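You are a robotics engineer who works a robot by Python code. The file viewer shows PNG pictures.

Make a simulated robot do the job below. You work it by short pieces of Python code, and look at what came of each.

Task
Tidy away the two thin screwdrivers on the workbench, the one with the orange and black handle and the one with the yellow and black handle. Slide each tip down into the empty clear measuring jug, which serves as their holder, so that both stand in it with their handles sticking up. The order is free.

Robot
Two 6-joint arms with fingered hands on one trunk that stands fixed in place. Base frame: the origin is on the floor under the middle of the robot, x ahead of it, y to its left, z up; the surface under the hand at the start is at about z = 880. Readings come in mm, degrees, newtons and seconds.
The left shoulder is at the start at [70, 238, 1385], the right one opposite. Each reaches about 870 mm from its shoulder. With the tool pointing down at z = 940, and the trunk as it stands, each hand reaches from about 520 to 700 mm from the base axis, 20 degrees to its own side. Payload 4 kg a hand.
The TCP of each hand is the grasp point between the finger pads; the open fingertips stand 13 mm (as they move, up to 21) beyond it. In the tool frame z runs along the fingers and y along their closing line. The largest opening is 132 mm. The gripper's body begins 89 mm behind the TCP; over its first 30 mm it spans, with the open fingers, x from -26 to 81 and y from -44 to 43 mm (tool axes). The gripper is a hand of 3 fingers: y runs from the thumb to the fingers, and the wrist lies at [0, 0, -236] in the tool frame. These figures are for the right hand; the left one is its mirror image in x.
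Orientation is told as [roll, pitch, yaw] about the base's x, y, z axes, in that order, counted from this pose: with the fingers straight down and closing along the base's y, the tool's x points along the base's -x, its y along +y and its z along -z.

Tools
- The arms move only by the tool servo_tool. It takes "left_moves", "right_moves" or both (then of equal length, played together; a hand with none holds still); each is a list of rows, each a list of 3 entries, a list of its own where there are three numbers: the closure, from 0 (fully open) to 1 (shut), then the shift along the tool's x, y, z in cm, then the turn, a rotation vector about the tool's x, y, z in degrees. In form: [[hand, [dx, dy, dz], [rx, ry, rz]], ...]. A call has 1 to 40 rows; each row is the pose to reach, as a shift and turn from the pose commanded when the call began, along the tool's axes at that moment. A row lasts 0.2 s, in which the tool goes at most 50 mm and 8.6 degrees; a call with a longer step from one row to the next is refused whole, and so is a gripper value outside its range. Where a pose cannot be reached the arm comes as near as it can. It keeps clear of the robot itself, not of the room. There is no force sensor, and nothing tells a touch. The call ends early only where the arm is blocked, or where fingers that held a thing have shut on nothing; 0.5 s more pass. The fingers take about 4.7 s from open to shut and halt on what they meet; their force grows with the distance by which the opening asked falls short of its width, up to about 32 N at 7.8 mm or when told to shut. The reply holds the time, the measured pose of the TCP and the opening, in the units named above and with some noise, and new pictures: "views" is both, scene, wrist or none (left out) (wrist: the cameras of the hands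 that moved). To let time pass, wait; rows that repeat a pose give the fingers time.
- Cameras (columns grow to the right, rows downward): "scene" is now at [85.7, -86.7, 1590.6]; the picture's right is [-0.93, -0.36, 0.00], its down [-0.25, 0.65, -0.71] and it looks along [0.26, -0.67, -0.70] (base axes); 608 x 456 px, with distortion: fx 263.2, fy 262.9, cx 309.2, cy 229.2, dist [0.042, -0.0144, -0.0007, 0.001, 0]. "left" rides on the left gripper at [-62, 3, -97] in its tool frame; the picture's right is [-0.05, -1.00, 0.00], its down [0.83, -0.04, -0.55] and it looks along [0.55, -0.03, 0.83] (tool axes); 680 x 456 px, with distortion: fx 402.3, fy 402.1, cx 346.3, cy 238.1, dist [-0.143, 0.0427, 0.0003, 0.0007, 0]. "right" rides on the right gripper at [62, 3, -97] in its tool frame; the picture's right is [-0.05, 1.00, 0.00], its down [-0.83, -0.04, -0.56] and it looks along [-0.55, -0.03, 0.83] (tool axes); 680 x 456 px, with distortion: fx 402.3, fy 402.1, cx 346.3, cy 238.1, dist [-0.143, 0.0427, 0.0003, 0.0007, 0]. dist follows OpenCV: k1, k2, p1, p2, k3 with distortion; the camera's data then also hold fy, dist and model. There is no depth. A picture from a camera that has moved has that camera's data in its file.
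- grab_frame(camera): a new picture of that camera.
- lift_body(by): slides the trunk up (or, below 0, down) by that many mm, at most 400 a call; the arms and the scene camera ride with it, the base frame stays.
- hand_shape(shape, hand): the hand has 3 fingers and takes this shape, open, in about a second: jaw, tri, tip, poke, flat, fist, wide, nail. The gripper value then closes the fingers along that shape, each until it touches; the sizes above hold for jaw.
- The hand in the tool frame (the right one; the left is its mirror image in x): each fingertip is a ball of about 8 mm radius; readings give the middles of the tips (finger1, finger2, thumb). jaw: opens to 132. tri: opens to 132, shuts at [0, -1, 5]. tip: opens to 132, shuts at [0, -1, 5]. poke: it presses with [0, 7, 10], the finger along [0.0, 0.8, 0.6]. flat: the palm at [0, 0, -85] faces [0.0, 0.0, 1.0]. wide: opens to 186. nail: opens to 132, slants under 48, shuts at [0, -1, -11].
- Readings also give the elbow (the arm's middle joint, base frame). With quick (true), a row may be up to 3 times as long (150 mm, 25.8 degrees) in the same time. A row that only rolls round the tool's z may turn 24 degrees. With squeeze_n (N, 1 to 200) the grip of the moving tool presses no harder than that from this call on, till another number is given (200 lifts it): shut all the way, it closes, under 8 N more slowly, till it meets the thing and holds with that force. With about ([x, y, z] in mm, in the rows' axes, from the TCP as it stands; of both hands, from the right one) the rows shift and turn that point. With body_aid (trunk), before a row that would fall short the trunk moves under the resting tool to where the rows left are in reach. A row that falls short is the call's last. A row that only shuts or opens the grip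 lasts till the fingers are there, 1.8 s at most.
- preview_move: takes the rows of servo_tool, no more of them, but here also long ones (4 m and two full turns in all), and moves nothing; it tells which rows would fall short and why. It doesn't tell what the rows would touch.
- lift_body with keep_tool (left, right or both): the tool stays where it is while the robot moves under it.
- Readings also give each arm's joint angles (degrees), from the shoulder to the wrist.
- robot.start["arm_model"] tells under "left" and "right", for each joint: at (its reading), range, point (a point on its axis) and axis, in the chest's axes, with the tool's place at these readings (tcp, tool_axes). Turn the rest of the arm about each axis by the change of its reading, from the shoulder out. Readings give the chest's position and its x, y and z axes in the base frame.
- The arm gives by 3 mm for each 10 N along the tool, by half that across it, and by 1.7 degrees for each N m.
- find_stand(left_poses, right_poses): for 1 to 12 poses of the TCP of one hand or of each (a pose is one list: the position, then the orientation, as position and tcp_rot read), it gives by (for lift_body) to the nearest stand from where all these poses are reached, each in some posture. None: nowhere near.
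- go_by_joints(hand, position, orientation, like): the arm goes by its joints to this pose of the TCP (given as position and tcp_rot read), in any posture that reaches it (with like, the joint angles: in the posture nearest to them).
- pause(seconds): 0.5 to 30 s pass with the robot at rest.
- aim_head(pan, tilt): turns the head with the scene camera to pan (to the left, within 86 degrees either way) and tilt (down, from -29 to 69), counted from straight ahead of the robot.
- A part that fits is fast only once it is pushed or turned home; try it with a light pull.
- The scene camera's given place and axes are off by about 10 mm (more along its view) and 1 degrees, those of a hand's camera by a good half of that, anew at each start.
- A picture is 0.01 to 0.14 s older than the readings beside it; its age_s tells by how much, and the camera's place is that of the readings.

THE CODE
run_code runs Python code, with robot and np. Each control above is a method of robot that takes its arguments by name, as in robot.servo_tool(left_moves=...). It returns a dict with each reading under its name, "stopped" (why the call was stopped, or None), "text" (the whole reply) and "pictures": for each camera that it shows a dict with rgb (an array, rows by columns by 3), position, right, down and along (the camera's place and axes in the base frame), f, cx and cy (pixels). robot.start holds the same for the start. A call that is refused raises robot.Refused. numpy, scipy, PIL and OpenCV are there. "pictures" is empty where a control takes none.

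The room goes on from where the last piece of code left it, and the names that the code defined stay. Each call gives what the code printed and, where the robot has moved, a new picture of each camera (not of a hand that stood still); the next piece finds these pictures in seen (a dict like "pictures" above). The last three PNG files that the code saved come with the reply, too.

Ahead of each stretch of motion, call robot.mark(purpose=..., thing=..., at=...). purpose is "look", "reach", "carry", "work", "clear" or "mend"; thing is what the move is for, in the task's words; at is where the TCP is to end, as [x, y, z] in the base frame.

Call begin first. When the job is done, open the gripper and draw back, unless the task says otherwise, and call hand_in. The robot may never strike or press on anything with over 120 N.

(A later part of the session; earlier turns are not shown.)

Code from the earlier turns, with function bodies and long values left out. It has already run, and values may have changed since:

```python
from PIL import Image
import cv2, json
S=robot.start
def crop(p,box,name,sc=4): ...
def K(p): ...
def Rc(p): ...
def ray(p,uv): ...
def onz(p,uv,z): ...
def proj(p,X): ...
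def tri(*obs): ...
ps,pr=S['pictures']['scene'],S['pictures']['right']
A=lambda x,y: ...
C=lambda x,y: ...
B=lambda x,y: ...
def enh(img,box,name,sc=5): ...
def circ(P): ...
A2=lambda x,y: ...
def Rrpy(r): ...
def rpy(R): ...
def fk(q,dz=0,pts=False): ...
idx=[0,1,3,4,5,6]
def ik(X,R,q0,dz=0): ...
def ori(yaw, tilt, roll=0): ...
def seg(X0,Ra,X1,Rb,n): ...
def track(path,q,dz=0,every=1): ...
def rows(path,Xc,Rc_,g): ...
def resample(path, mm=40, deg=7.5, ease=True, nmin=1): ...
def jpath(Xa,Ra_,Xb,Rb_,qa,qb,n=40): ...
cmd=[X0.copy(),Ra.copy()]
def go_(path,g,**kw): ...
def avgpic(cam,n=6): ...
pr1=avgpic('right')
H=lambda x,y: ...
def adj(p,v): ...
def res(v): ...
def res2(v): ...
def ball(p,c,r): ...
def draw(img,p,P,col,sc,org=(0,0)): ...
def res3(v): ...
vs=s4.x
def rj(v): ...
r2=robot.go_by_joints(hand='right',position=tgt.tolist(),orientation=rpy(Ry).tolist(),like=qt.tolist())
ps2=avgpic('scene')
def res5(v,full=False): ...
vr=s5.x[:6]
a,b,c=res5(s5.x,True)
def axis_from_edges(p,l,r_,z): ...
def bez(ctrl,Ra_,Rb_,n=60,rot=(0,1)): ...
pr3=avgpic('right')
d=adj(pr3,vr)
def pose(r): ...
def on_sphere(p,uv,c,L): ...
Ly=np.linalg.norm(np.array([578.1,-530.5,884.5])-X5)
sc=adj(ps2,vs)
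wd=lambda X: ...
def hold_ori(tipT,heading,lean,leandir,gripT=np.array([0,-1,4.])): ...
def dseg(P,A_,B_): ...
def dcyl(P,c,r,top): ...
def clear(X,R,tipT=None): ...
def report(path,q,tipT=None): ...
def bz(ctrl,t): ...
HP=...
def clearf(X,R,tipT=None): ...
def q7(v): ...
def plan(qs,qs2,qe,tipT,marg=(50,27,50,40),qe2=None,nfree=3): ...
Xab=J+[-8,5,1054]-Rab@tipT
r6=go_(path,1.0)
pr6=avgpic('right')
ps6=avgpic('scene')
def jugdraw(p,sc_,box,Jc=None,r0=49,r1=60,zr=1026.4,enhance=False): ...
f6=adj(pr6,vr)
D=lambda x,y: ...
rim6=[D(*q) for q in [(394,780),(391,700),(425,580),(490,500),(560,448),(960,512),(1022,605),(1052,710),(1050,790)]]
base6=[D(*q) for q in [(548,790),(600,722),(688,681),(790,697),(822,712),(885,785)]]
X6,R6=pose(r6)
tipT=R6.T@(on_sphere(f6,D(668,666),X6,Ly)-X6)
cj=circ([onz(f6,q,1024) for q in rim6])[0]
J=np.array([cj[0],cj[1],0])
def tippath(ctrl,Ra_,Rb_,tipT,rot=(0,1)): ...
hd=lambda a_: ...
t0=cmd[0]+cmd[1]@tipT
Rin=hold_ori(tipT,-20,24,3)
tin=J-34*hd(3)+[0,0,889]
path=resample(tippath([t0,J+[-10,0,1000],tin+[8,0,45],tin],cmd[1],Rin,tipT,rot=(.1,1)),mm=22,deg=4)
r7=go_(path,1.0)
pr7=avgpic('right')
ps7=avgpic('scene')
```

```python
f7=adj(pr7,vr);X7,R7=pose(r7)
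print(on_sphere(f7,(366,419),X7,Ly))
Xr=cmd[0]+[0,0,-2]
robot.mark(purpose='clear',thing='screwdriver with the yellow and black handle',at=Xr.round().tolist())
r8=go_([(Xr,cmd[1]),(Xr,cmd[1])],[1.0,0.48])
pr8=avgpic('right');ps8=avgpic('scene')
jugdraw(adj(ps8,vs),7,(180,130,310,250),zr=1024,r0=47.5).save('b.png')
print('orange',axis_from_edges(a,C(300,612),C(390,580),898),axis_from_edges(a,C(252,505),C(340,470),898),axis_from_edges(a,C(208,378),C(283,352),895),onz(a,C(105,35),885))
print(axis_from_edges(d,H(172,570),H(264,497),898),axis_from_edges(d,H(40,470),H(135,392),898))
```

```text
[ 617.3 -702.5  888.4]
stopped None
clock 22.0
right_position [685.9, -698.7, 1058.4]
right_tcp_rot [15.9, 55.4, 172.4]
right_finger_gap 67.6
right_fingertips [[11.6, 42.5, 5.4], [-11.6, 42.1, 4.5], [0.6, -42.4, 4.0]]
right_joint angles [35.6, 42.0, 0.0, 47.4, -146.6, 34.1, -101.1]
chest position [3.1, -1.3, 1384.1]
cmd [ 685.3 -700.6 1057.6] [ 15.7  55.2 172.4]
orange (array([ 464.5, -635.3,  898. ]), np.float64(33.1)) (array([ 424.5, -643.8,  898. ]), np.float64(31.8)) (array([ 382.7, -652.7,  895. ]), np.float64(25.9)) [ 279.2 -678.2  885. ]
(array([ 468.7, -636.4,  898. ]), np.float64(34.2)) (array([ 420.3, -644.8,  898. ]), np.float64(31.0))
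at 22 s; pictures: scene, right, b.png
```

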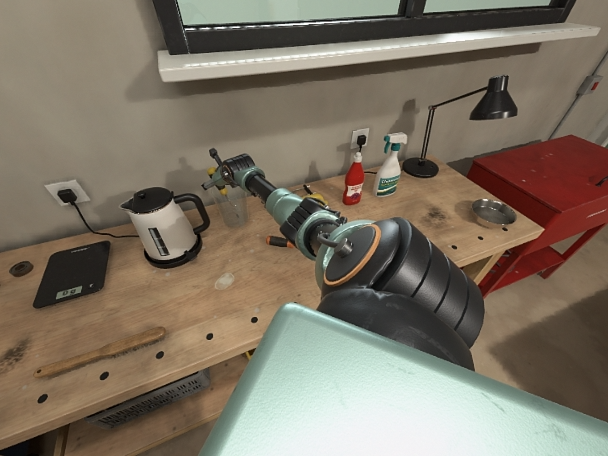

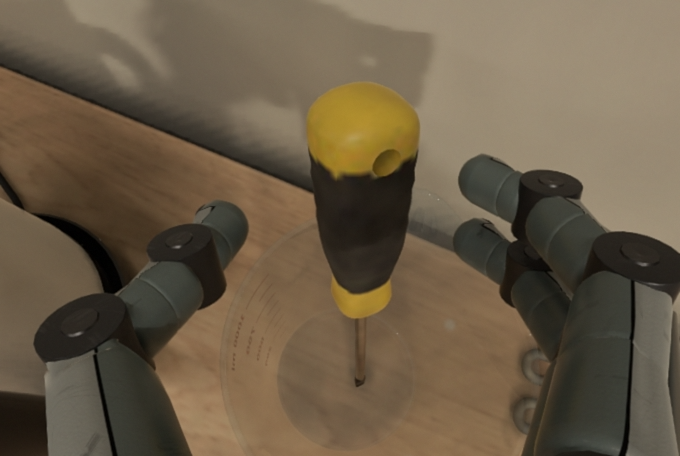

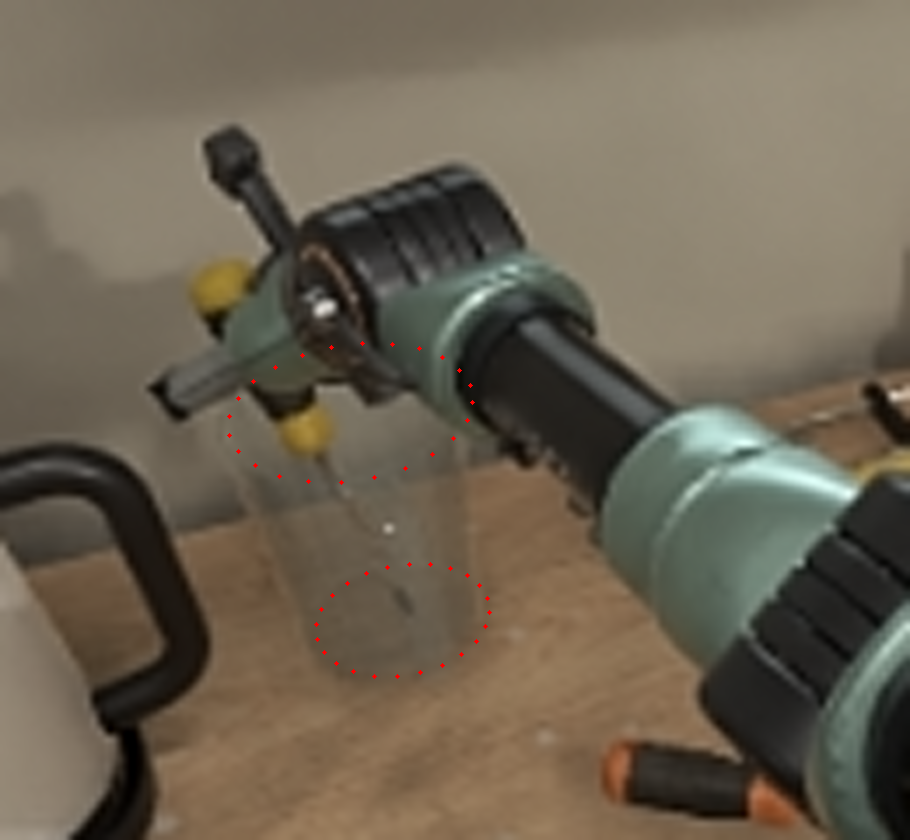

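```python
f8=adj(pr8,vr)
ytip=onz(f8,(359,386),885);ycap=on_sphere(f8,(364,130),ytip,205)
o,dd=ray(f8,(364,130));m=o-ytip;bq=m@dd;ycap=o+dd*(-bq-np.sqrt(bq*bq-m@m+206**2));print('yellow',ytip-J,ycap-J)
go=np.array([443,-640.3,899.]);Rog=ori(192.8,7)
qs,_=ik(cmd[0],cmd[1],r8['right_joint angles'])
qs2,_=ik(cmd[0]-cmd[1][:,2]*70+[0,0,10],cmd[1],qs)
preo=go+[2,0,60]
qe,e_=ik(preo,Rog,[25,45,0,55,-150,95,-125]);print(qe,e_,ik(go,Rog,qe))
qe2,_=ik(preo+[3,0,45],Rog,qe)
dense=plan(qs,qs2,qe,None,marg=(40,25,50,33),qe2=qe2,nfree=1)
path=resample(dense,mm=38,deg=7)
_=report(path,qs)
print(len(path),robot.preview_move(right_moves=rows(path+[(go,Rog)],cmd[0],cmd[1],.48))['text'])
```

```text
yellow [-10.2  -2.9 885. ] [  57.3   -2.7 1079.6]
[  28.8   47.7    0.    52.3 -144.1   96.5 -130. ] 4.033972877108012e-13 (array([  31.5,   43.2,    0. ,   40.2, -148.8,   87.1, -134.2]), np.float64(3.405490345166616e-13))
[ 676.2 -704.2 1065.4] tip None [  34.   43.   49. -146.   35. -100.]   46 22 70 154 186
[ 655.9 -706.7 1079.3] tip None [  29.   47.   57. -146.   40.  -95.]   56 35 83 143 200
[ 629.1 -705.8 1085.7] tip None [  26.   51.   64. -145.   49.  -94.]   69 40 102 131 207
[ 607.6 -705.4 1083.1] tip None [  24.   53.   66. -145.   56.  -95.]   81 36 118 124 206
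[ 586.9 -705.  1076.8] tip None [  24.   54.   67. -145.   62.  -98.]   93 28 132 119 200
[ 566.6 -703.7 1068.2] tip None [  24.   54.   67. -144.   69. -101.]   107 25 146 115 193
[ 546.5 -700.9 1058. ] tip None [  25.   54.   67. -144.   74. -105.]   122 24 161 113 186
[ 526.9 -696.1 1046.7] tip None [  26.   54.   66. -144.   80. -109.]   127 30 177 112 177
[ 508.2 -689.  1034.4] tip None [  26.   54.   64. -144.   84. -113.]   122 45 191 113 168
[ 490.5 -679.6 1021. ] tip None [  27.   53.   62. -143.   89. -117.]   117 64 204 116 158
[ 473.9 -668.  1006.3] tip None [  28.   52.   59. -143.   93. -122.]   114 70 215 122 147
[ 458.3 -654.   988.6] tip None [  29.   50.   57. -143.   96. -126.]   112 52 229 134 127
[ 448.1 -643.2  970.6] tip None [  29.   48.   54. -144.   97. -129.]   113 39 236 149 106
[ 445.  -640.3  959. ] tip None [  29.   48.   52. -144.   97. -130.]   114 32 237 159 94
14 every row is in reach
right fingertips at the last pose, as now bent (base frame): [[464.0, -679.0, 893.0], [441.0, -684.0, 896.0], [434.0, -599.0, 895.0]]
at 22 s; pictures: scene
```

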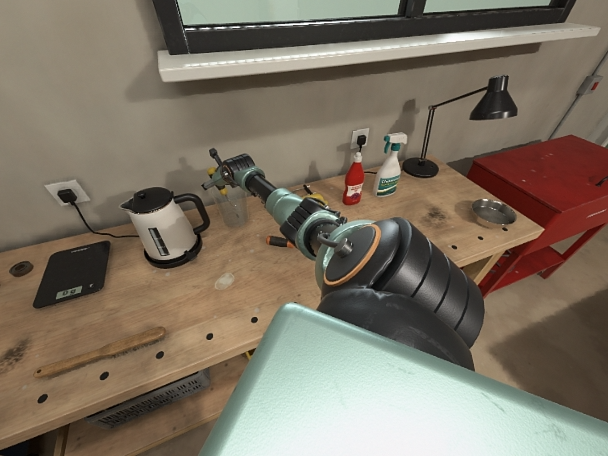

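```python
hdn=hd(141)
def rz(p,uv):
    o,dd=ray(p,uv);out=[]
    for r_ in (60,75,90,105,120):
        t=(r_-(o-J)@hdn)/(dd@hdn);P=o+dd*t;out.append((r_,round(P[2]),round((P-J)@hd(51))))
    return out
print('a outer',rz(a,B(578,208)));print('a hl',rz(a,B(470,425)));print('a top',rz(a,B(432,510)))
print('d low',rz(d,H(357,720)))
print('s hl',rz(sc,A2(460,455)));print('s low',rz(sc,A2(520,678)))
def intool(p,r):
    X,R=pose(r);q=dict(p);q['position']=R.T@(p['position']-X)
    for k in ('right','down','along'):q[k]=R.T@p[k]
    return q
print('housing',tri((intool(adj(ps6,vs),r6),(222.7,102.5)),(intool(adj(ps7,vs),r7),(212.5,151.2)),(intool(adj(ps2,vs),r2),A(557,668)),(intool(adj(ps,vs),S),(281,111))))
enh(pr3['avg'],(130,330,260,456),'a.png',8)
enh(pr1['avg'],(0,320,130,456),'b.png',7)
crop(ps,(190,60,310,215),'c.png',6)
print('cam at grasp',go+Rog@[72,3,-110]-J)
```

```text
a outer [(60, 864, 4), (75, 885, 3), (90, 906, 2), (105, 926, 1), (120, 947, 0)]
a hl [(60, 982, 5), (75, 998, 4), (90, 1015, 3), (105, 1031, 2), (120, 1048, 1)]
a top [(60, 1018, 6), (75, 1034, 5), (90, 1049, 4), (105, 1064, 3), (120, 1079, 2)]
d low [(60, 898, 4), (75, 904, 3), (90, 910, 2), (105, 916, 0), (120, 922, -1)]
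s hl [(60, 991, 3), (75, 1003, 6), (90, 1014, 8), (105, 1026, 10), (120, 1038, 13)]
s low [(60, 882, 1), (75, 895, 3), (90, 909, 6), (105, 923, 8), (120, 937, 10)]
housing (array([  71.9,    1.8, -120.9]), [1.0, 3.1, 2.7, 0.3])
cam at grasp [-121.3   78.9  999.4]
at 22 s; pictures: a.png, b.png, c.png
```

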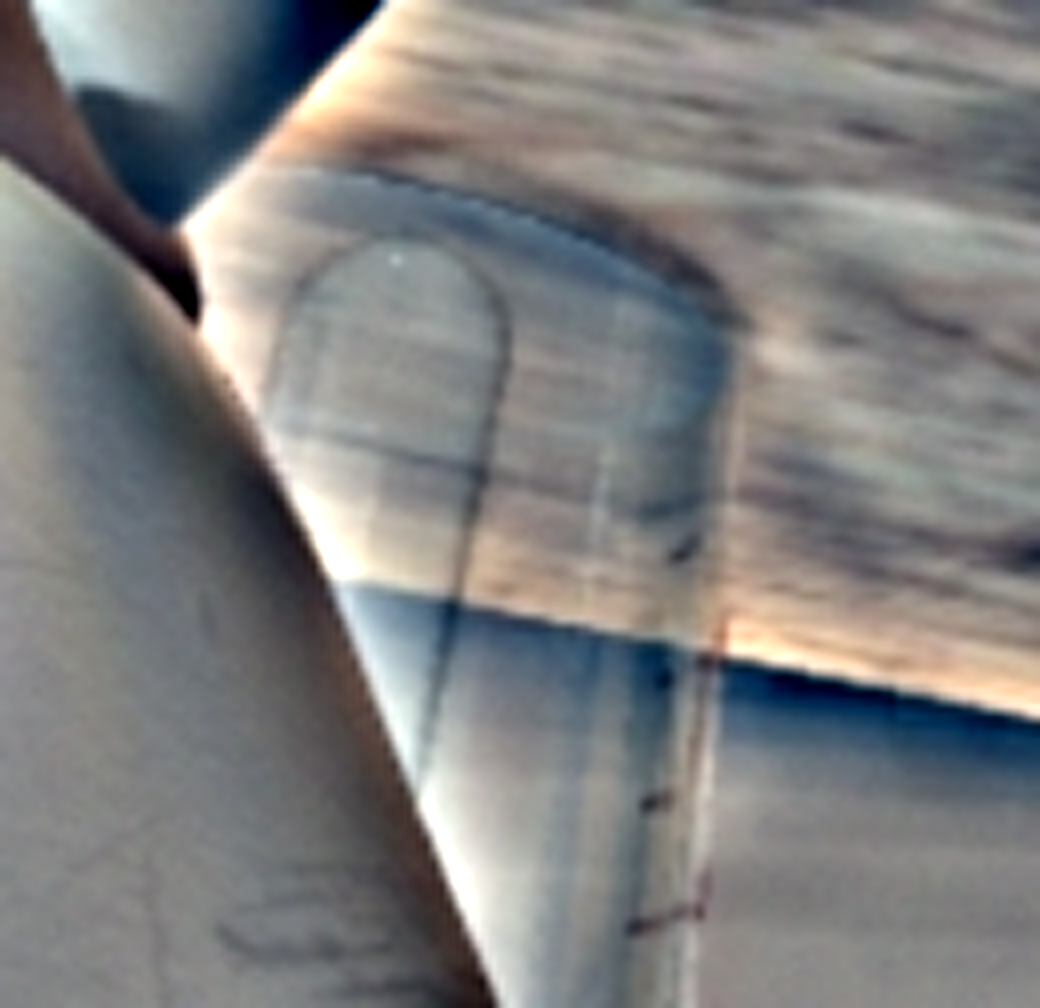

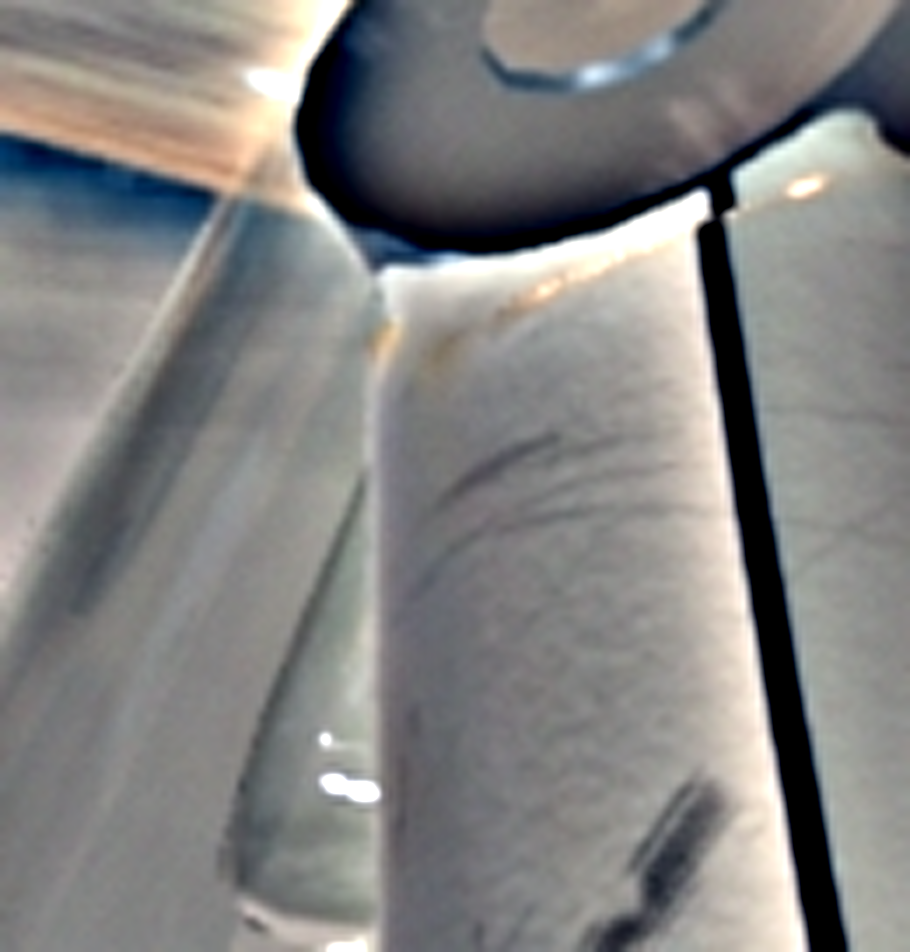

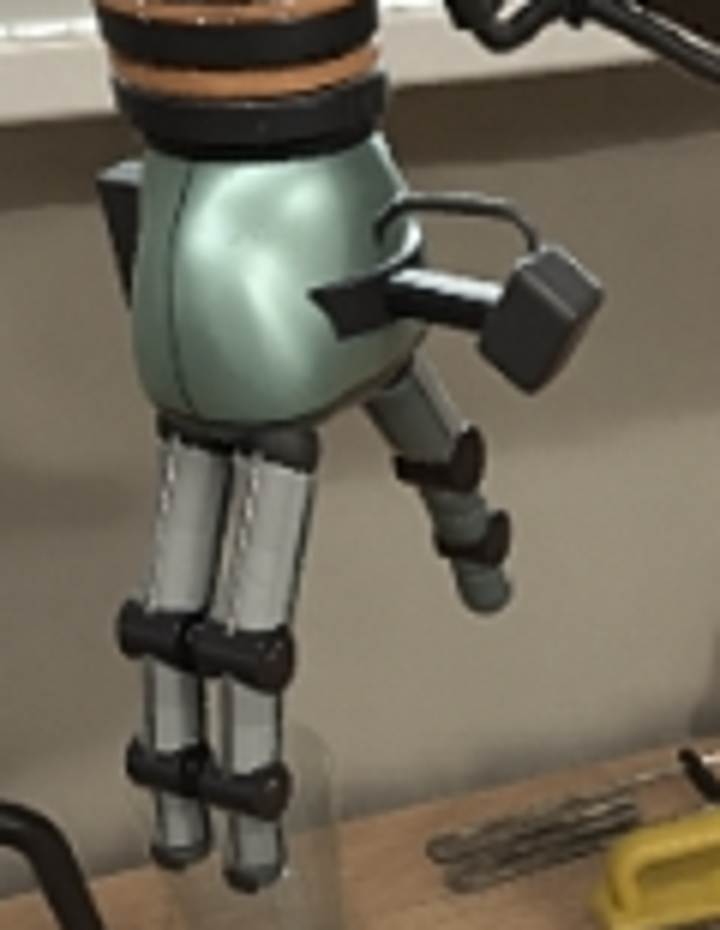

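```python
HP[5]=(np.array([72,2,-118.]),24)
go=np.array([441,-640.7,899.]);Rog=ori(192.8,5)
preo=go+[0,0,55]
qe,e_=ik(preo,Rog,qe);qe2,_=ik(preo+[0,0,70],Rog,qe)
dense=plan(qs,qs2,qe,None,marg=(40,32,50,33),qe2=qe2,nfree=1)
path=resample(dense,mm=38,deg=7)
_=report(path,qs)
cl=np.array([clearf(X,R) for X,R in path]).min(0);print(cl,clearf(go,Rog))
assert cl.min()>20
assert 'every row' in robot.preview_move(right_moves=rows(path+[(go,Rog)],cmd[0],cmd[1],.48))['text']
robot.mark(purpose='reach',thing='screwdriver with the orange and black handle',at=go.tolist())
r9=go_(path,.48)
pr9=avgpic('right');ps9=avgpic('scene')
crop(pr9,(0,0,680,456),'a.png',2);crop(ps9,(160,130,360,300),'b.png',5)
```

```text
[ 676.5 -704.  1065.5] tip None [  34.   43.   49. -146.   35. -100.]   45 22 70 154 186
[ 657.9 -704.6 1081.4] tip None [  29.   47.   57. -145.   40.  -95.]   54 38 83 143 203
[ 631.9 -698.2 1091.9] tip None [  25.   51.   65. -144.   49.  -93.]   65 47 105 129 214
[ 611.1 -693.4 1090.9] tip None [  24.   53.   69. -143.   57.  -95.]   75 44 122 122 215
[ 591.  -689.8 1085.4] tip None [  23.   55.   70. -142.   63.  -97.]   86 38 138 117 211
[ 570.9 -686.5 1077.3] tip None [  23.   55.   71. -141.   69. -100.]   99 37 154 114 205
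[ 550.7 -683.  1067.5] tip None [  23.   56.   70. -140.   75. -104.]   115 32 169 111 197
[ 530.4 -678.7 1056.2] tip None [  24.   56.   69. -139.   80. -108.]   126 33 185 111 189
[ 510.3 -673.3 1043.5] tip None [  24.   55.   68. -138.   85. -112.]   122 47 199 111 179
[ 490.6 -666.6 1029. ] tip None [  24.   55.   66. -138.   89. -116.]   119 64 211 115 168
[ 471.3 -658.4 1011.6] tip None [  25.   54.   63. -138.   93. -120.]   117 74 224 122 152
[ 452.6 -648.3  987.8] tip None [  25.   52.   59. -138.   96. -125.]   117 57 237 138 125
[ 443.1 -642.2  966. ] tip None [  25.   50.   56. -139.   95. -128.]   120 42 243 156 101
[ 441.  -640.7  954. ] tip None [  25.   49.   55. -140.   94. -129.]   121 35 244 166 89
[ 45.3  22.1  69.8 110.5  88.8] [121.5  22.9 243.9 214.5  33.8]
stopped None
clock 25.9
right_position [440.4, -640.8, 955.2]
right_tcp_rot [0.2, -5.2, -167.2]
right_finger_gap 68.0
right_fingertips [[11.6, 42.5, 5.4], [-11.6, 42.1, 4.5], [0.6, -42.4, 4.0]]
right_joint angles [24.3, 49.7, 0.0, 56.2, -139.2, 94.8, -128.1]
chest position [2.7, -1.4, 1384.1]
cmd [ 441.  -640.7  954. ] [  -0.    -5.  -167.2]
at 26 s; pictures: scene, right, a.png, b.png
```

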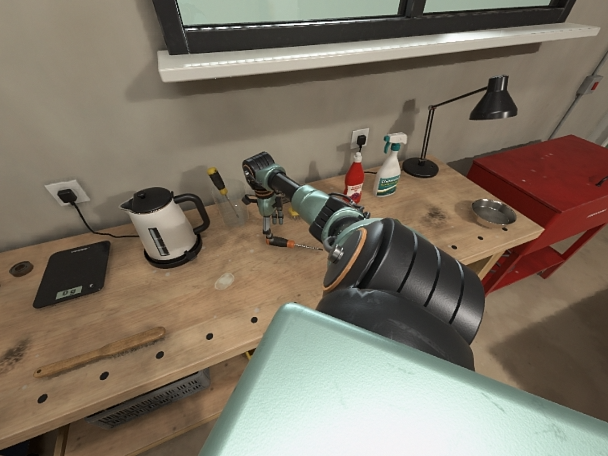

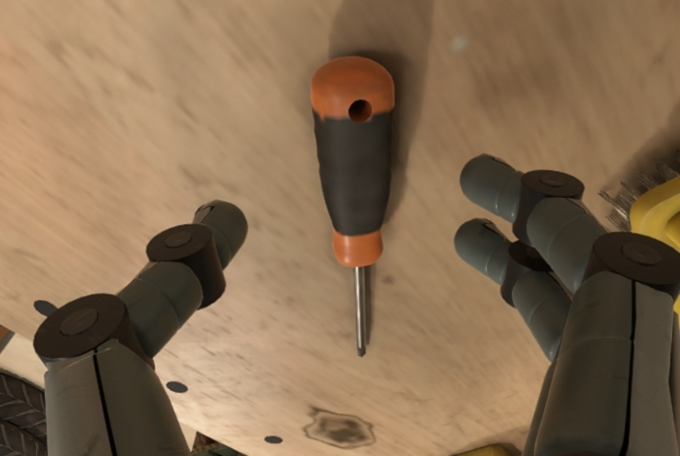

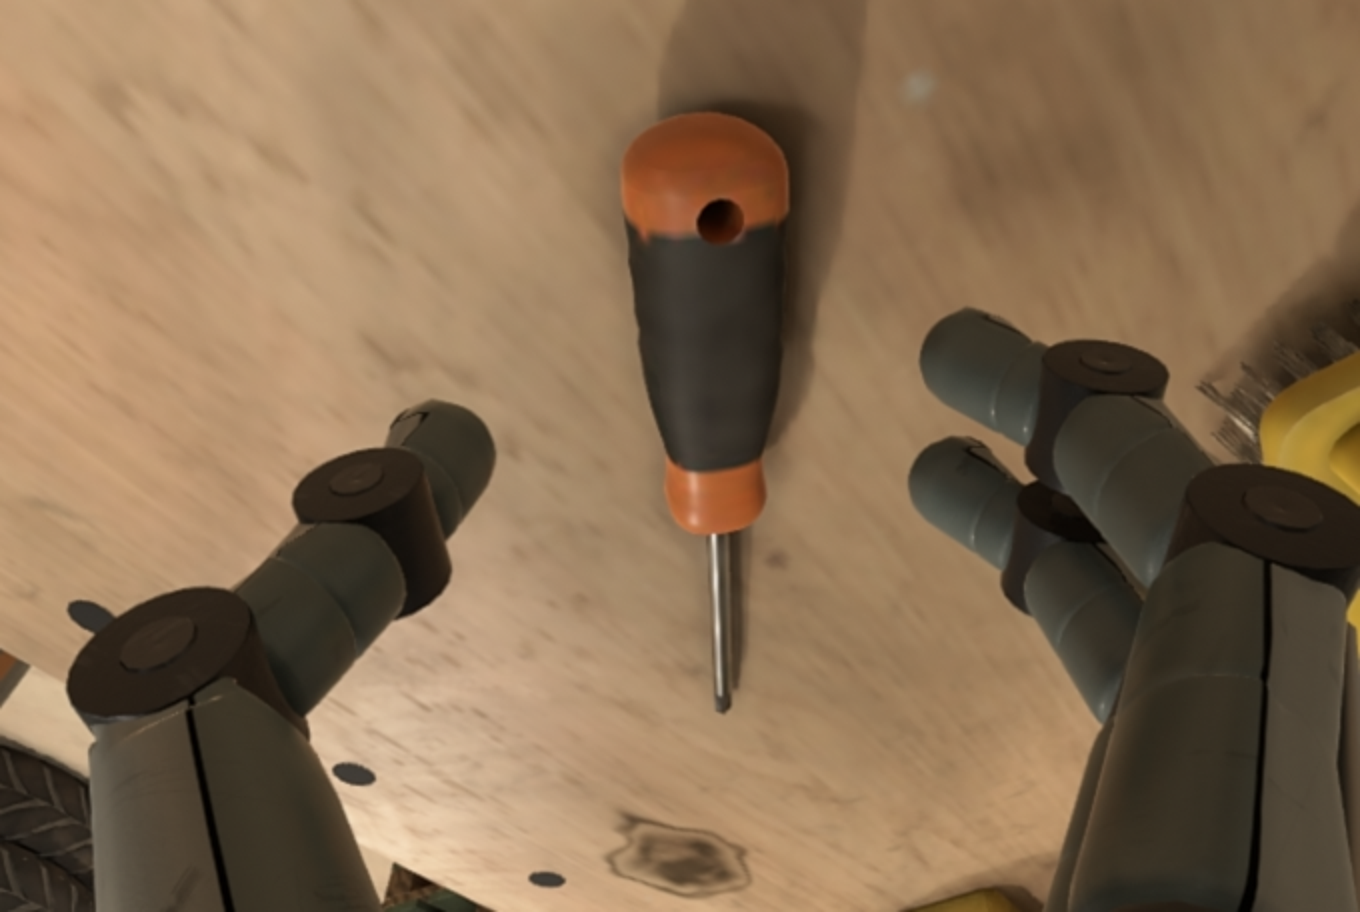

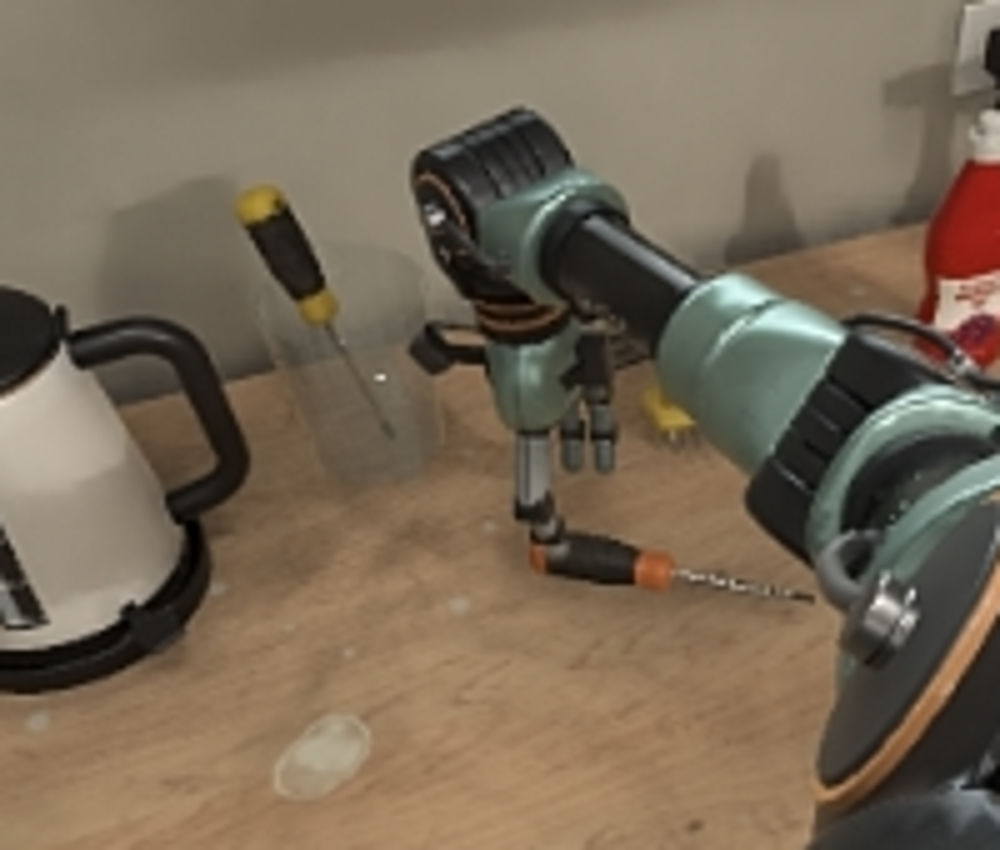

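```python
f9=adj(pr9,vr)
otip,er=tri((a,C(105,35)),(f9,H(723,714)));print('tip',otip,er,onz(f9,H(723,714),884))
print('hole',tri((a,C(320,612)),(f9,H(720,221))))
e1=axis_from_edges(f9,H(621,182),H(790,182),897.5);e2=axis_from_edges(f9,H(638,335),H(783,335),897);print(e1,e2)
yy=np.interp(441,[e2[0][0],e1[0][0]],[e2[0][1],e1[0][1]]);print(yy)
assert abs(yy+640.7)<4
go=np.array([441,yy,898.5])
path=resample(bez([cmd[0],go],cmd[1],Rog),mm=22)
g=list(np.linspace(.5,.62,len(path)))+[1.0];path=path+[(go,Rog)]
assert 'every row' in robot.preview_move(right_moves=rows(path,cmd[0],cmd[1],g))['text']
robot.mark(purpose='reach',thing='screwdriver with the orange and black handle',at=go.round().tolist())
r10=go_(path,g,squeeze_n=20)
```

```text
tip [ 279.1 -676.9  888.9] [0.4, 0.4] [ 271.8 -678.9  884. ]
hole (array([ 463.3, -638.6,  915.5]), [0.0, 0.0])
(array([ 464. , -636.1,  897.5]), np.float64(33.0)) (array([ 430.2, -643.6,  897. ]), np.float64(31.9))
-641.1972009793926
stopped None
clock 28.9
right_position [442.1, -643.1, 899.4]
right_tcp_rot [0.2, -5.2, -167.2]
right_finger_gap 28.9
right_fingertips [[11.7, 21.4, 5.7], [-12.1, 23.1, 5.2], [0.6, -21.2, 1.9]]
right_joint angles [27.9, 44.7, 0.0, 44.3, -144.9, 86.6, -132.9]
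chest position [2.9, -1.4, 1384.1]
cmd [ 441.  -641.2  898.5] [   0.    -5.  -167.2]
at 29 s; pictures: scene, right
```

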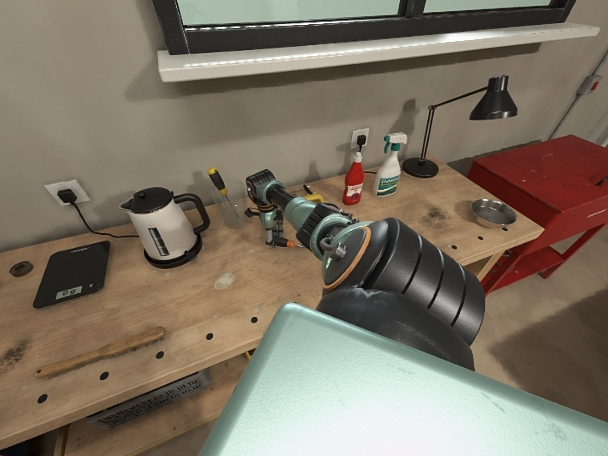

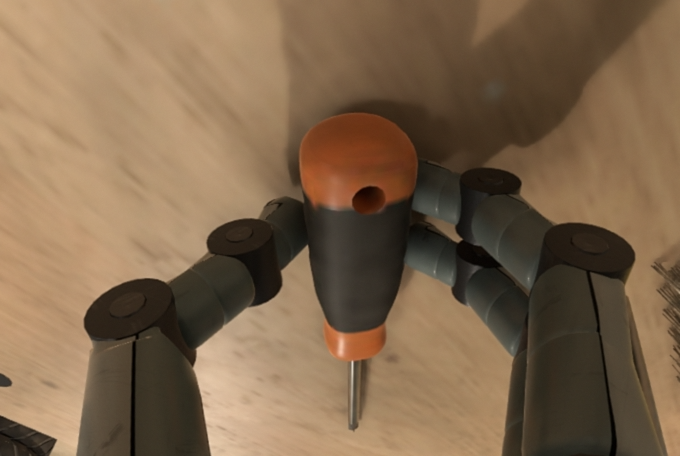

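```python
X10,R10=pose(r10);f10=adj(seen['right'],vr)
Lo=169.
tipO=R10.T@(on_sphere(f10,(353,431),X10,Lo)-X10);print(tipO,X10+R10@tipO)
def onx(p,uv,x):
    o,dd=ray(p,uv);return o+dd*(x-o[0])/dd[0]
t10=intool(f10,r10);t9=intool(f9,r9)
kc=[onx(t10,(237,235),11),onx(t10,(127,305),11),onx(t10,(490,180),23),onx(t10,(590,243),23)]
ko=[onx(t9,(178,240),11),onx(t9,(79,321),11),onx(t9,(552,181),23),onx(t9,(641,252),23)];print(kc,ko)
def fingers(o):
    k=[(1-o)*p+o*q for p,q in zip(kc,ko)];ty=22+20*o;out=[]
    for x,s_,k1,k2 in ((0,-1,k[0],k[1]),(12,1,k[2],k[3]),(-12,1,k[2],k[3])):
        ch=np.array([[x,s_*ty,5],[x,*k1[1:]],[x,*k2[1:]],[x,s_*32,-95]])
        for (p,q),(ra,rb) in zip(zip(ch[:-1],ch[1:]),((8,12),(12,13),(13,13))):
            out+=[(p+(q-p)*t,ra+(rb-ra)*t) for t in np.linspace(0,1,5)]
    return out
yu=(ycap-ytip)/np.linalg.norm(ycap-ytip)
dy=lambda p:min(dseg(p,ytip,ytip+yu*115)-3,dseg(p,ytip+yu*122,ytip+yu*150)-13.5,dseg(p,ytip+yu*155,ytip+yu*205)-17)
drim=lambda p:np.hypot(np.hypot(*(p-J)[:2])-59,max(p[2]-1025,0))-1
dk=lambda p:min(dseg(p,[669,-569,1070],[672,-566,950])-14,dseg(p,[669,-569,1070],[720,-510,1085])-14)
gT=np.array([0,0,4.])
def fine(X,R,o,tipO):
    F=[(X+R@p,r) for p,r in fingers(o)]
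    Sx=[(X+R@(gT+(tipO-gT)*t),3 if t>.42 else (13 if t>.25 else 16.5)) for t in np.r_[np.linspace(-.12,.36,9),np.linspace(.44,1,16)]]
    return [round(min(fn(p)-r for p,r in P)) for P,fn in ((F,dy),(F,drim),(F,dk),(Sx,dy),(Sx,drim))]
print('finger-yellow, finger-rim, finger-kettle, screwdriver-yellow, screwdriver-rim')
for h,tp_,ln,ld in [(-20,(-16,10),13,45),(-15,(-14,10),13,55),(-20,(-22,8),15,45),(-20,(-22,-2),16,60),(-15,(-22,-12),18,70),(-30,(-28,5),14,-55)]:
    R=hold_ori(tipO,h,ln,ld,gT);X=J+[*tp_,889]-R@tipO;q,e_=ik(X,R,r8['right_joint angles'])
    print(h,tp_,ln,ld,X-J,fine(X,R,0,tipO),fine(X,R,.7,tipO),q[idx].round(),round(e_,1))
```

```text
[-166.5   -7.2   27.8] [ 276.3 -673.5  886.8]
[array([ 11. , -31.5, -18.1]), array([ 11. , -50.7, -44.5]), array([ 23. ,  34.3, -16.2]), array([ 23. ,  45.8, -44.9])] [array([ 11. , -47.4, -19.1]), array([ 11. , -59.5, -49. ]), array([ 23. ,  49.4, -17.3]), array([ 23. ,  54.1, -47.9])]
finger-yellow, finger-rim, finger-kettle, screwdriver-yellow, screwdriver-rim
-20 (-16, 10) 13 45 [   7.2   38.3 1054. ] [21, 13, 24, 9, 8] [23, 15, 20, 9, 8] [  14.   43.   62. -169.    8.  -73.] 0.0
-15 (-14, 10) 13 55 [   4.    42.2 1053.9] [23, 14, 30, 8, 5] [23, 17, 25, 8, 5] [  13.   45.   61. -102.    5. -139.] 0.0
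-20 (-22, 8) 15 45 [   5.3   40.4 1052.6] [23, 11, 24, 11, 7] [25, 13, 20, 11, 7] [  13.   43.   64. -172.   10.  -71.] 0.0
-20 (-22, -2) 16 60 [  -2.4   39.7 1051.6] [29, 9, 32, 6, 9] [32, 10, 28, 6, 9] [  11.   43.   63. -204.    5.  -41.] 0.0
-15 (-22, -12) 18 70 [  -8.    38.1 1049.8] [31, 6, 43, 9, 10] [34, 7, 38, 9, 10] [  10.   45.   60.  -15.    3. -231.] 0.0
-30 (-28, 5) 14 -55 [  -7.9  -26.6 1053.8] [15, 7, 79, 14, 17] [8, 5, 73, 14, 17] [  20.   47.   54. -142.   15.  -79.] 0.0
at 29 s; pictures: none, as the robot has not moved
```

```python
for h,tp_,ln,ld in [(-5,(-16,10),14,50),(0,(-16,10),14,50),(5,(-16,10),14,50),(0,(-22,5),17,50),(0,(-26,-6),19,55),(0,(-26,-14),21,58),(0,(-24,-20),22,60),(4,(-24,-20),22,60)]:
    R=hold_ori(tipO,h,ln,ld,gT);X=J+[*tp_,889]-R@tipO;q,e_=ik(X,R,r8['right_joint angles'])
    print(h,tp_,ln,ld,X-J,fine(X,R,0,tipO),fine(X,R,.7,tipO),q[idx].round(),round(e_,1))
Rab=hold_ori(tipO,-4,3,20,gT);Xab=J+[-18,14,1054]-Rab@tipO
qs,_=ik(cmd[0],cmd[1],r10['right_joint angles']);qs2,_=ik(cmd[0]+[0,0,90],cmd[1],qs)
qe,e_=ik(Xab,Rab,r6['right_joint angles']);print(qe,e_)
dense=plan(qs,qs2,qe,tipO,marg=(50,25,50,36),nfree=2)
path=resample(dense,mm=36,deg=7)
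_=report(path,qs,tipO)
print(len(path),robot.preview_move(right_moves=rows(path,cmd[0],cmd[1],1))['text'])
```

```text
-5 (-16, 10) 14 50 [   6.4   41.8 1053.5] [18, 13, 38, 9, 5] [15, 17, 32, 9, 5] [  17.   47.   53.  -68.   19. -175.] 0.0
0 (-16, 10) 14 50 [   6.4   41.4 1053.5] [16, 14, 42, 9, 5] [12, 17, 35, 9, 5] [  21.   48.   48.  -64.   27. -182.] 0.0
5 (-16, 10) 14 50 [   6.4   41.1 1053.6] [14, 14, 46, 9, 5] [9, 17, 37, 9, 5] [  26.   48.   39.  -63.   37. -187.] 0.0
0 (-22, 5) 17 50 [   5.9   43.  1051.3] [17, 11, 41, 9, 4] [13, 15, 34, 9, 4] [  19.   48.   50.  -70.   26. -177.] 0.0
0 (-26, -6) 19 55 [   1.7   39.3 1049.5] [18, 7, 47, 11, 8] [16, 9, 40, 11, 8] [  18.   48.   51.  -69.   24. -180.] 0.0
0 (-26, -14) 21 58 [   2.2   37.6 1047.4] [17, 4, 48, 13, 10] [15, 6, 41, 13, 10] [  19.   48.   50.  -69.   24. -182.] 0.0
0 (-24, -20) 22 60 [   3.8   35.1 1046.4] [14, 3, 49, 9, 12] [14, 3, 43, 9, 12] [  19.   48.   49.  -68.   24. -185.] 0.0
4 (-24, -20) 22 60 [   3.8   34.8 1046.4] [13, 3, 53, 9, 12] [11, 3, 45, 9, 12] [  23.   48.   44.  -67.   30. -189.] 0.0
[   7.7   69.6    0.    69.  -237.9  -18.8   31. ] 5.599990116550121e-13
[ 441.3 -639.5  910.1] tip [ 275.2 -666.9  894.9] [  28.   46.   46. -142.   88. -132.]   124 22 242 204 8
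[ 439.8 -628.9  920.4] tip [ 273.1 -648.5  900.5] [  26.   48.   47. -136.   90. -130.]   126 26 242 195 15
[ 437.8 -612.   930. ] tip [ 270.9 -620.6  904.9] [  25.   49.   48. -128.   92. -128.]   129 33 243 189 20
[ 436.3 -594.7  939.8] tip [ 269.8 -592.4  911.2] [  23.   51.   49. -120.   94. -125.]   132 41 244 187 26
[ 435.5 -577.9  951.5] tip [ 269.8 -564.6  921. ] [  22.   52.   49. -112.   96. -123.]   135 49 245 185 36
[ 435.  -561.9  965.2] tip [ 270.6 -537.9  934.4] [  21.   54.   50. -104.   97. -121.]   138 57 246 184 49
[ 435.  -547.2  981.4] tip [ 272.2 -512.8  951.9] [  19.   55.   50.  -96.   98. -118.]   141 66 247 183 67
[ 435.2 -534.1  999.9] tip [ 274.3 -490.   973.1] [  18.   56.   50.  -88.  100. -116.]   144 76 249 182 88
[ 435.4 -522.8 1020.5] tip [ 276.6 -469.8  997.8] [  17.   57.   50.  -80.  101. -113.]   149 86 250 182 102
[ 435.6 -513.6 1043.2] tip [ 278.9 -452.8 1025.7] [  16.   58.   50.  -72.  102. -110.]   154 97 252 181 117
[ 435.5 -506.9 1067.7] tip [ 281.  -439.3 1056.7] [  14.   60.   50.  -64.  103. -108.]   160 108 253 181 135
[ 435.1 -502.6 1093.6] tip [ 282.7 -429.6 1090.1] [  13.   61.   50.  -56.  104. -105.]   168 121 254 180 153
[ 434.  -500.9 1120.8] tip [ 283.6 -424.1 1125.6] [  12.   62.   49.  -47.  105. -102.]   176 133 256 180 174
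[ 432.3 -501.9 1148.8] tip [ 283.6 -422.8 1162.6] [ 10.  63.  49. -39. 106. -98.]   186 146 257 179 196
[ 429.9 -505.6 1177.1] tip [ 282.6 -426.  1200.6] [  9.  64.  49. -31. 107. -95.]   197 160 259 178 219
[ 426.6 -511.9 1205.5] tip [ 280.5 -433.7 1239.1] [  8.  65.  49. -23. 108. -91.]   208 174 260 177 240
[ 422.6 -520.5 1233.2] tip [ 277.6 -445.9 1277.5] [  6.  66.  49. -15. 109. -86.]   221 187 262 176 242
[ 418.3 -531.2 1259.5] tip [ 274.3 -462.4 1315.1] [  5.  67.  49.  -7. 109. -81.]   232 200 263 175 245
[ 414.3 -543.1 1283.1] tip [ 271.9 -482.4 1350.9] [  4.  68.  49.   0. 109. -76.]   243 212 265 174 247
[ 412.3 -554.7 1302. ] tip [ 273.  -504.1 1383.4] [  2.  69.  49.   6. 108. -69.]   251 220 266 172 250
[ 413.9 -563.6 1313.8] tip [ 280.6 -524.  1409.9] [  1.  70.  50.  10. 107. -63.]   255 223 267 159 252
[ 419.7 -568.2 1317.1] tip [ 296.1 -537.9 1428.3] [  0.  70.  50.  12. 105. -56.]   253 220 268 150 254
[ 428.7 -568.9 1313. ] tip [ 317.9 -545.  1438.4] [ -0.  71.  51.  11. 102. -50.]   249 214 268 144 255
[ 439.3 -566.9 1303. ] tip [ 343.9 -546.  1440.9] [ -1.  71.  51.   9. 100. -45.]   242 205 268 142 257
[ 450.4 -563.8 1288.7] tip [ 371.9 -542.6 1436.9] [ -1.  71.  52.   5.  97. -41.]   235 194 268 143 258
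[ 461.1 -560.5 1270.9] tip [ 400.7 -536.2 1426.9] [ -1.  71.  52.   1.  94. -36.]   220 184 268 149 259
[ 471.1 -557.9 1250.3] tip [ 429.3 -528.2 1411.3] [ -1.  71.  53.  -4.  91. -33.]   203 173 268 158 257
[ 479.8 -556.7 1227.5] tip [ 456.6 -519.6 1390.7] [ -1.  71.  54.  -9.  87. -29.]   188 164 268 165 243
[ 487.1 -557.6 1203.1] tip [ 482.1 -511.6 1365.7] [ -1.  71.  54. -15.  84. -26.]   175 155 268 164 229
[ 492.9 -561.1 1178. ] tip [ 505.3 -505.1 1337. ] [ -1.  71.  55. -21.  81. -23.]   162 149 267 163 216
[ 497.3 -567.2 1152.9] tip [ 526.  -501.  1305.7] [ -1.  71.  55. -28.  78. -20.]   146 132 266 162 204
[ 500.3 -576.7 1128.6] tip [ 543.8 -500.  1272.8] [ -1.  71.  56. -34.  74. -17.]   134 111 259 161 193
[ 502.  -589.3 1105.9] tip [ 558.9 -502.5 1239.3] [ -0.  71.  56. -41.  71. -14.]   128 91 251 160 184
[ 502.9 -604.8 1085.5] tip [ 571.4 -508.6 1206.4] [ -0.  71.  57. -48.  67. -12.]   121 75 243 158 168
[ 503.1 -622.9 1068. ] tip [ 581.6 -518.3 1175.1] [  0.  71.  58. -55.  64.  -9.]   94 59 233 157 153
[ 503.  -643.1 1054. ] tip [ 589.9 -531.4 1146.3] [  0.  71.  58. -62.  60.  -7.]   77 51 222 156 141
[ 503.  -665.  1043.9] tip [ 596.6 -547.2 1120.8] [  1.  71.  59. -69.  57.  -5.]   73 52 211 154 133
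[ 503.2 -687.9 1037.8] tip [ 602.1 -565.3 1099.1] [  1.  71.  59. -77.  54.  -3.]   56 38 199 153 130
[ 504.  -711.  1035.9] tip [ 606.9 -584.9 1081.4] [  1.  71.  60. -84.  50.  -0.]   48 30 184 152 130
[ 505.6 -733.8 1038.1] tip [ 611.2 -605.3 1068.2] [  1.  71.  60. -92.  47.   2.]   51 31 168 150 135
[ 508.3 -755.1 1044.9] tip [ 615.3 -625.2 1059.9] [  2.  71.  61. -99.  43.   3.]   61 29 154 149 139
[ 512.  -774.6 1055. ] tip [ 619.5 -644.2 1055.3] [   2.   71.   61. -106.   40.    5.]   73 26 140 147 145
[ 516.7 -792.  1067.8] tip [ 623.9 -662.1 1053.9] [   2.   71.   62. -113.   37.    7.]   87 25 127 146 153
[ 522.5 -806.9 1083.1] tip [ 628.5 -678.3 1055.5] [   3.   70.   62. -121.   33.    9.]   100 27 115 145 163
[ 529.5 -817.5 1101. ] tip [ 633.4 -690.5 1060.2] [   3.   70.   63. -128.   30.   11.]   110 31 105 143 175
[ 537.3 -825.3 1119.7] tip [ 638.3 -701.  1066.1] [   3.   70.   63. -135.   27.   12.]   119 37 97 142 181
[ 545.7 -830.1 1139.2] tip [ 643.5 -709.1 1073.1] [   4.   70.   64. -143.   24.   14.]   125 44 91 140 188
[ 554.9 -829.9 1158.5] tip [ 648.3 -712.6 1080.4] [   4.   70.   64. -150.   20.   15.]   128 51 87 134 195
[ 564.4 -827.5 1177.3] tip [ 653.1 -715.1 1087.6] [   4.   70.   65. -157.   17.   17.]   131 59 84 117 203
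[ 574.1 -821.  1194.7] tip [ 657.1 -714.  1093.6] [   4.   70.   65. -165.   14.   18.]  LIM 130 65 81 101 209
[ 583.6 -811.9 1210. ] tip [ 660.5 -711.2 1098.1] [   5.   70.   65. -172.   11.   20.]  LIM 128 69 77 87 213
[ 593.1 -800.7 1223.8] tip [ 663.2 -707.4 1101.6] [   5.   70.   66. -179.    7.   21.]  LIM 125 73 75 73 217
[ 601.7 -786.8 1233.6] tip [ 664.2 -701.8 1101.6] [   5.   70.   66. -187.    4.   22.]  LIM 120 73 75 63 217
[ 610.1 -772.1 1242.3] tip [ 664.9 -696.6 1101.4] [   6.   70.   67. -194.    1.   24.]  LIM 115 72 76 53 216
[ 616.9 -756.1 1245.5] tip [ 662.6 -691.1 1096.3] [   6.   70.   67. -201.   -2.   25.]  LIM 108 67 79 47 211
[ 623.5 -740.  1248.1] tip [ 660.5 -686.7 1092.1] [   6.   70.   67. -208.   -6.   26.]  LIM 103 63 82 42 207
[ 627.7 -724.9 1244.7] tip [ 654.5 -684.2 1082.8] [   7.   70.   68. -216.   -9.   28.]  LIM 100 54 87 43 198
[ 631.8 -709.8 1241.1] tip [ 649.  -682.9 1075.2] [   7.   70.   68. -223.  -12.   29.]  LIM 99 46 93 43 190
[ 632.9 -698.2 1232.2] tip [ 639.2 -685.6 1063.8] [   7.   70.   69. -230.  -15.   30.]  LIM 103 35 98 49 179
[ 633.7 -690.1 1226. ] tip [ 632.8 -688.  1057. ] [   8.   70.   69. -235.  -18.   31.]  LIM 108 28 102 53 172
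[ 634.1 -686.  1222.9] tip [ 629.7 -689.3 1054. ] [   8.   70.   69. -238.  -19.   31.]  LIM 110 25 104 55 169
Traceback (most recent call last):
  File "code31", line 11, in <module>
    print(len(path),robot.preview_move(right_moves=rows(path,cmd[0],cmd[1],1))['text'])
                    ~~~~~~~~~~~~~~~~~~^^^^^^^^^^^^^^^^^^^^^^^^^^^^^^^^^^^^^^^^
Refused: the rows must be a list of 1 to 40 entries
at 29 s; pictures: none, as the robot has not moved
```

```python
rng=np.random.default_rng(0);cands=[]
import time;t_=time.time()
while time.time()-t_<25:
    h=rng.uniform(-35,0);tp_=rng.uniform([-36,-30],[5,30])
    if np.linalg.norm(tp_)>36: continue
    an=rng.choice([-1,1])*rng.uniform(40,110);rr=rng.uniform(22,37)
    v=rr*hd(an)[:2]-tp_;ln=np.degrees(np.arctan(np.linalg.norm(v)/134));ld=np.degrees(np.arctan2(v[1],v[0]))
    R=hold_ori(tipO,h,ln,ld,gT);X=J+[*tp_,891]-R@tipO
    f1=fine(X,R,.6,tipO)
    if min(f1[:3])<9 or f1[3]<7: continue
    f0=fine(X,R,0,tipO)
    if min(f0[:3])<8: continue
    q,e_=ik(X,R,r8['right_joint angles'])
    if e_>.1 or q[5]<15 or q[6]<-160 or q[4]<-155: continue
    cands.append((round(h),tp_.round(),round(ln),round(ld),round(an),round(rr),f0,f1,q[idx].round()))
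print(len(cands))
for side in (1,-1):
    cs=[c_ for c_ in cands if c_[4]*side>0];cs.sort(key=lambda c_:c_[6][4]+abs(c_[4]-c_[3])*.3-c_[8][4]*.3)
    for c_ in cs[:10]: print(*c_)
```

```text
31
-6 [-17.  15.] 15 37 73 37 [12, 16, 32, 13, 5] [10, 18, 28, 13, 5] [  19.   47.   54.  -85.   19. -158.]
-9 [-25.  13.] 16 33 78 34 [15, 14, 32, 15, 7] [14, 15, 28, 15, 7] [  17.   47.   58. -101.   17. -140.]
-10 [-31.   0.] 20 37 76 31 [14, 8, 31, 11, 9] [12, 9, 28, 11, 9] [  17.   46.   59. -117.   17. -129.]
-15 [-32.   5.] 19 35 79 33 [17, 9, 25, 14, 8] [17, 10, 22, 14, 8] [  16.   45.   62. -143.   16. -103.]
-11 [-12.  16.] 12 29 67 31 [10, 18, 32, 9, 10] [11, 18, 29, 9, 10] [  19.   46.   54.  -88.   16. -151.]
-11 [-18.  21.] 13 25 75 35 [14, 17, 30, 14, 7] [13, 19, 27, 14, 7] [  17.   47.   57.  -96.   16. -142.]
-8 [-31.   6.] 18 34 80 32 [15, 11, 34, 14, 9] [14, 11, 31, 14, 9] [  17.   47.   58. -104.   18. -139.]
-11 [-26.   7.] 17 34 77 30 [15, 13, 32, 12, 11] [15, 12, 29, 12, 11] [  17.   47.   58. -111.   15. -132.]
-8 [-32.   7.] 17 39 91 32 [22, 12, 39, 18, 9] [21, 13, 35, 18, 9] [  15.   48.   59.  -96.   16. -145.]
-8 [-21.  25.] 13 9 72 32 [10, 18, 35, 11, 9] [9, 19, 32, 11, 9] [  21.   48.   52.  -88.   23. -149.]
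-19 [-26.  -8.] 13 -50 -103 32 [19, 8, 94, 12, 10] [14, 10, 90, 12, 10] [  26.   49.   40.  -74.   21. -153.]
-20 [-20.  -9.] 11 -45 -95 28 [13, 11, 86, 7, 14] [9, 10, 81, 7, 14] [  25.   48.   43.  -79.   17. -149.]
-19 [-30. -14.] 11 -40 -109 33 [21, 10, 94, 18, 9] [16, 12, 89, 18, 9] [  24.   49.   42.  -75.   19. -153.]
-29 [-32.  -3.] 14 -49 -110 30 [17, 9, 84, 17, 11] [10, 9, 79, 17, 11] [  21.   48.   52. -139.   15.  -85.]
-22 [-34.  -9.] 14 -36 -105 30 [16, 9, 87, 19, 12] [10, 10, 82, 19, 12] [  24.   49.   46. -101.   18. -127.]
at 29 s; pictures: none, as the robot has not moved
```

```python
Rab=hold_ori(tipO,-13,10,5,gT);Xab=J+[-20,18,1052]-Rab@tipO
qe,e_=ik(Xab,Rab,[25,58,0,60,-120,35,-110]);print(qe,e_,clearf(Xab,Rab,tipO))
dense=plan(qs,qs2,qe,tipO,marg=(50,23,50,36),nfree=2)
path=resample(dense,mm=36,deg=7)
qq=report(path,qs,tipO)
Rin=hold_ori(tipO,-9,17,31,gT);tin=J+[-25,12,890]
down=resample(tippath([Xab+Rab@tipO,J+[-25,18,1000],tin+[0,3,45],tin],Rab,Rin,tipO,rot=(.1,1)),mm=22,deg=4)
for X,R in down:
    qq,e_=ik(X,R,qq);print(X-J,fine(X,R,0,tipO),qq[idx].round(),round(e_,1))
if len(path+down)<=40: print(len(path),robot.preview_move(right_moves=rows(path+down,cmd[0],cmd[1],1))['text'])
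```

```text
[  15.6   64.2    0.    74.4 -118.4   26.   -96.1] 1.8432064381908252e-13 [106.9  23.   97.   46.1 167. ]
[ 442.8 -642.9  910.3] tip [ 277.1 -672.5  896.2] [  28.   46.   45. -144.   88. -133.]   122 21 242 203 9
[ 449.7 -646.1  933.3] tip [ 284.1 -674.8  915.3] [  27.   47.   49. -142.   90. -131.]   119 20 238 182 30
[ 464.3 -650.3  964.3] tip [ 299.8 -678.3  937.5] [  27.   50.   54. -139.   91. -128.]   111 36 230 154 52
[ 482.2 -654.3  993.5] tip [ 320.  -681.9  955.1] [  27.   52.   58. -137.   90. -126.]   106 40 217 132 70
[ 502.  -657.9 1021.6] tip [ 343.5 -685.3  969.7] [  27.   54.   62. -134.   88. -123.]   109 24 205 114 85
[ 522.7 -661.2 1049. ] tip [ 369.8 -688.4  982.5] [  26.   56.   65. -132.   85. -121.]   119 31 192 100 98
[ 543.9 -664.1 1076.2] tip [ 398.5 -691.1  994.3] [  26.   57.   68. -130.   80. -118.]   108 47 180 92 109
[ 564.7 -666.7 1103. ] tip [ 429.3 -693.  1005.5] [  26.   59.   70. -128.   75. -116.]   101 62 165 87 120
[ 584.1 -668.8 1128.2] tip [ 460.3 -694.2 1016. ] [  25.   60.   72. -126.   70. -113.]   93 64 150 85 131
[ 601.6 -670.5 1151.6] tip [ 491.3 -694.5 1025.9] [  24.   62.   73. -125.   64. -110.]   94 67 137 85 141
[ 617.2 -672.2 1172.7] tip [ 521.7 -694.  1035. ] [  23.   63.   74. -123.   57. -108.]   101 57 126 68 150
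[ 630.5 -673.8 1191. ] tip [ 551.1 -692.7 1043. ] [  22.   64.   75. -122.   50. -105.]   112 37 116 54 158
[ 641.2 -675.8 1205.6] tip [ 579.  -690.7 1049.2] [  20.   64.   75. -121.   43. -102.]   116 22 108 45 164
[ 649.  -678.3 1215.4] tip [ 604.5 -688.2 1052.6] [  18.   64.   75. -120.   35.  -99.]   114 24 102 41 168
[ 652.3 -680.5 1218.7] tip [ 620.5 -686.3 1052.8] [  17.   64.   75. -119.   29.  -97.]   109 24 98 43 168
[ 653.2 -681.8 1219. ] tip [ 627.7 -685.3 1052. ] [  16.   64.   74. -118.   26.  -96.]   107 23 97 45 167
[   4.8   21.5 1211.8] [110, 174, 139, 46, 33] [  15.   64.   74. -118.   25.  -97.] 0.0
[   4.2   22.2 1197.4] [97, 160, 126, 45, 27] [  14.   63.   73. -118.   24.  -98.] 0.0
[   4.9   24.8 1176.8] [79, 139, 106, 41, 26] [  14.   61.   72. -118.   23. -102.] 0.0
[   5.8   27.2 1156.3] [62, 118, 88, 37, 26] [  14.   58.   71. -117.   22. -106.] 0.0
[   7.    29.5 1135.7] [47, 97, 70, 30, 26] [  14.   56.   69. -116.   21. -111.] 0.0
[   8.4   31.6 1115.1] [35, 76, 54, 24, 26] [  15.   54.   66. -114.   20. -116.] 0.0
[   9.9   33.7 1094.5] [27, 55, 41, 19, 20] [  16.   51.   64. -111.   20. -123.] 0.0
[  11.6   35.9 1074. ] [19, 34, 32, 14, 12] [  17.   49.   60. -108.   19. -130.] 0.0
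[  12.9   37.4 1059.6] [14, 19, 30, 14, 8] [  18.   47.   58. -105.   19. -136.] 0.0
[  13.6   38.2 1052.4] [12, 12, 29, 12, 6] [  19.   47.   57. -104.   18. -139.] 0.0
16 every row is in reach
right fingertips at the last pose, as now bent (base frame): [[668.0, -684.0, 1067.0], [659.0, -690.0, 1045.0], [668.0, -645.0, 1047.0]]
at 29 s; pictures: scene
```

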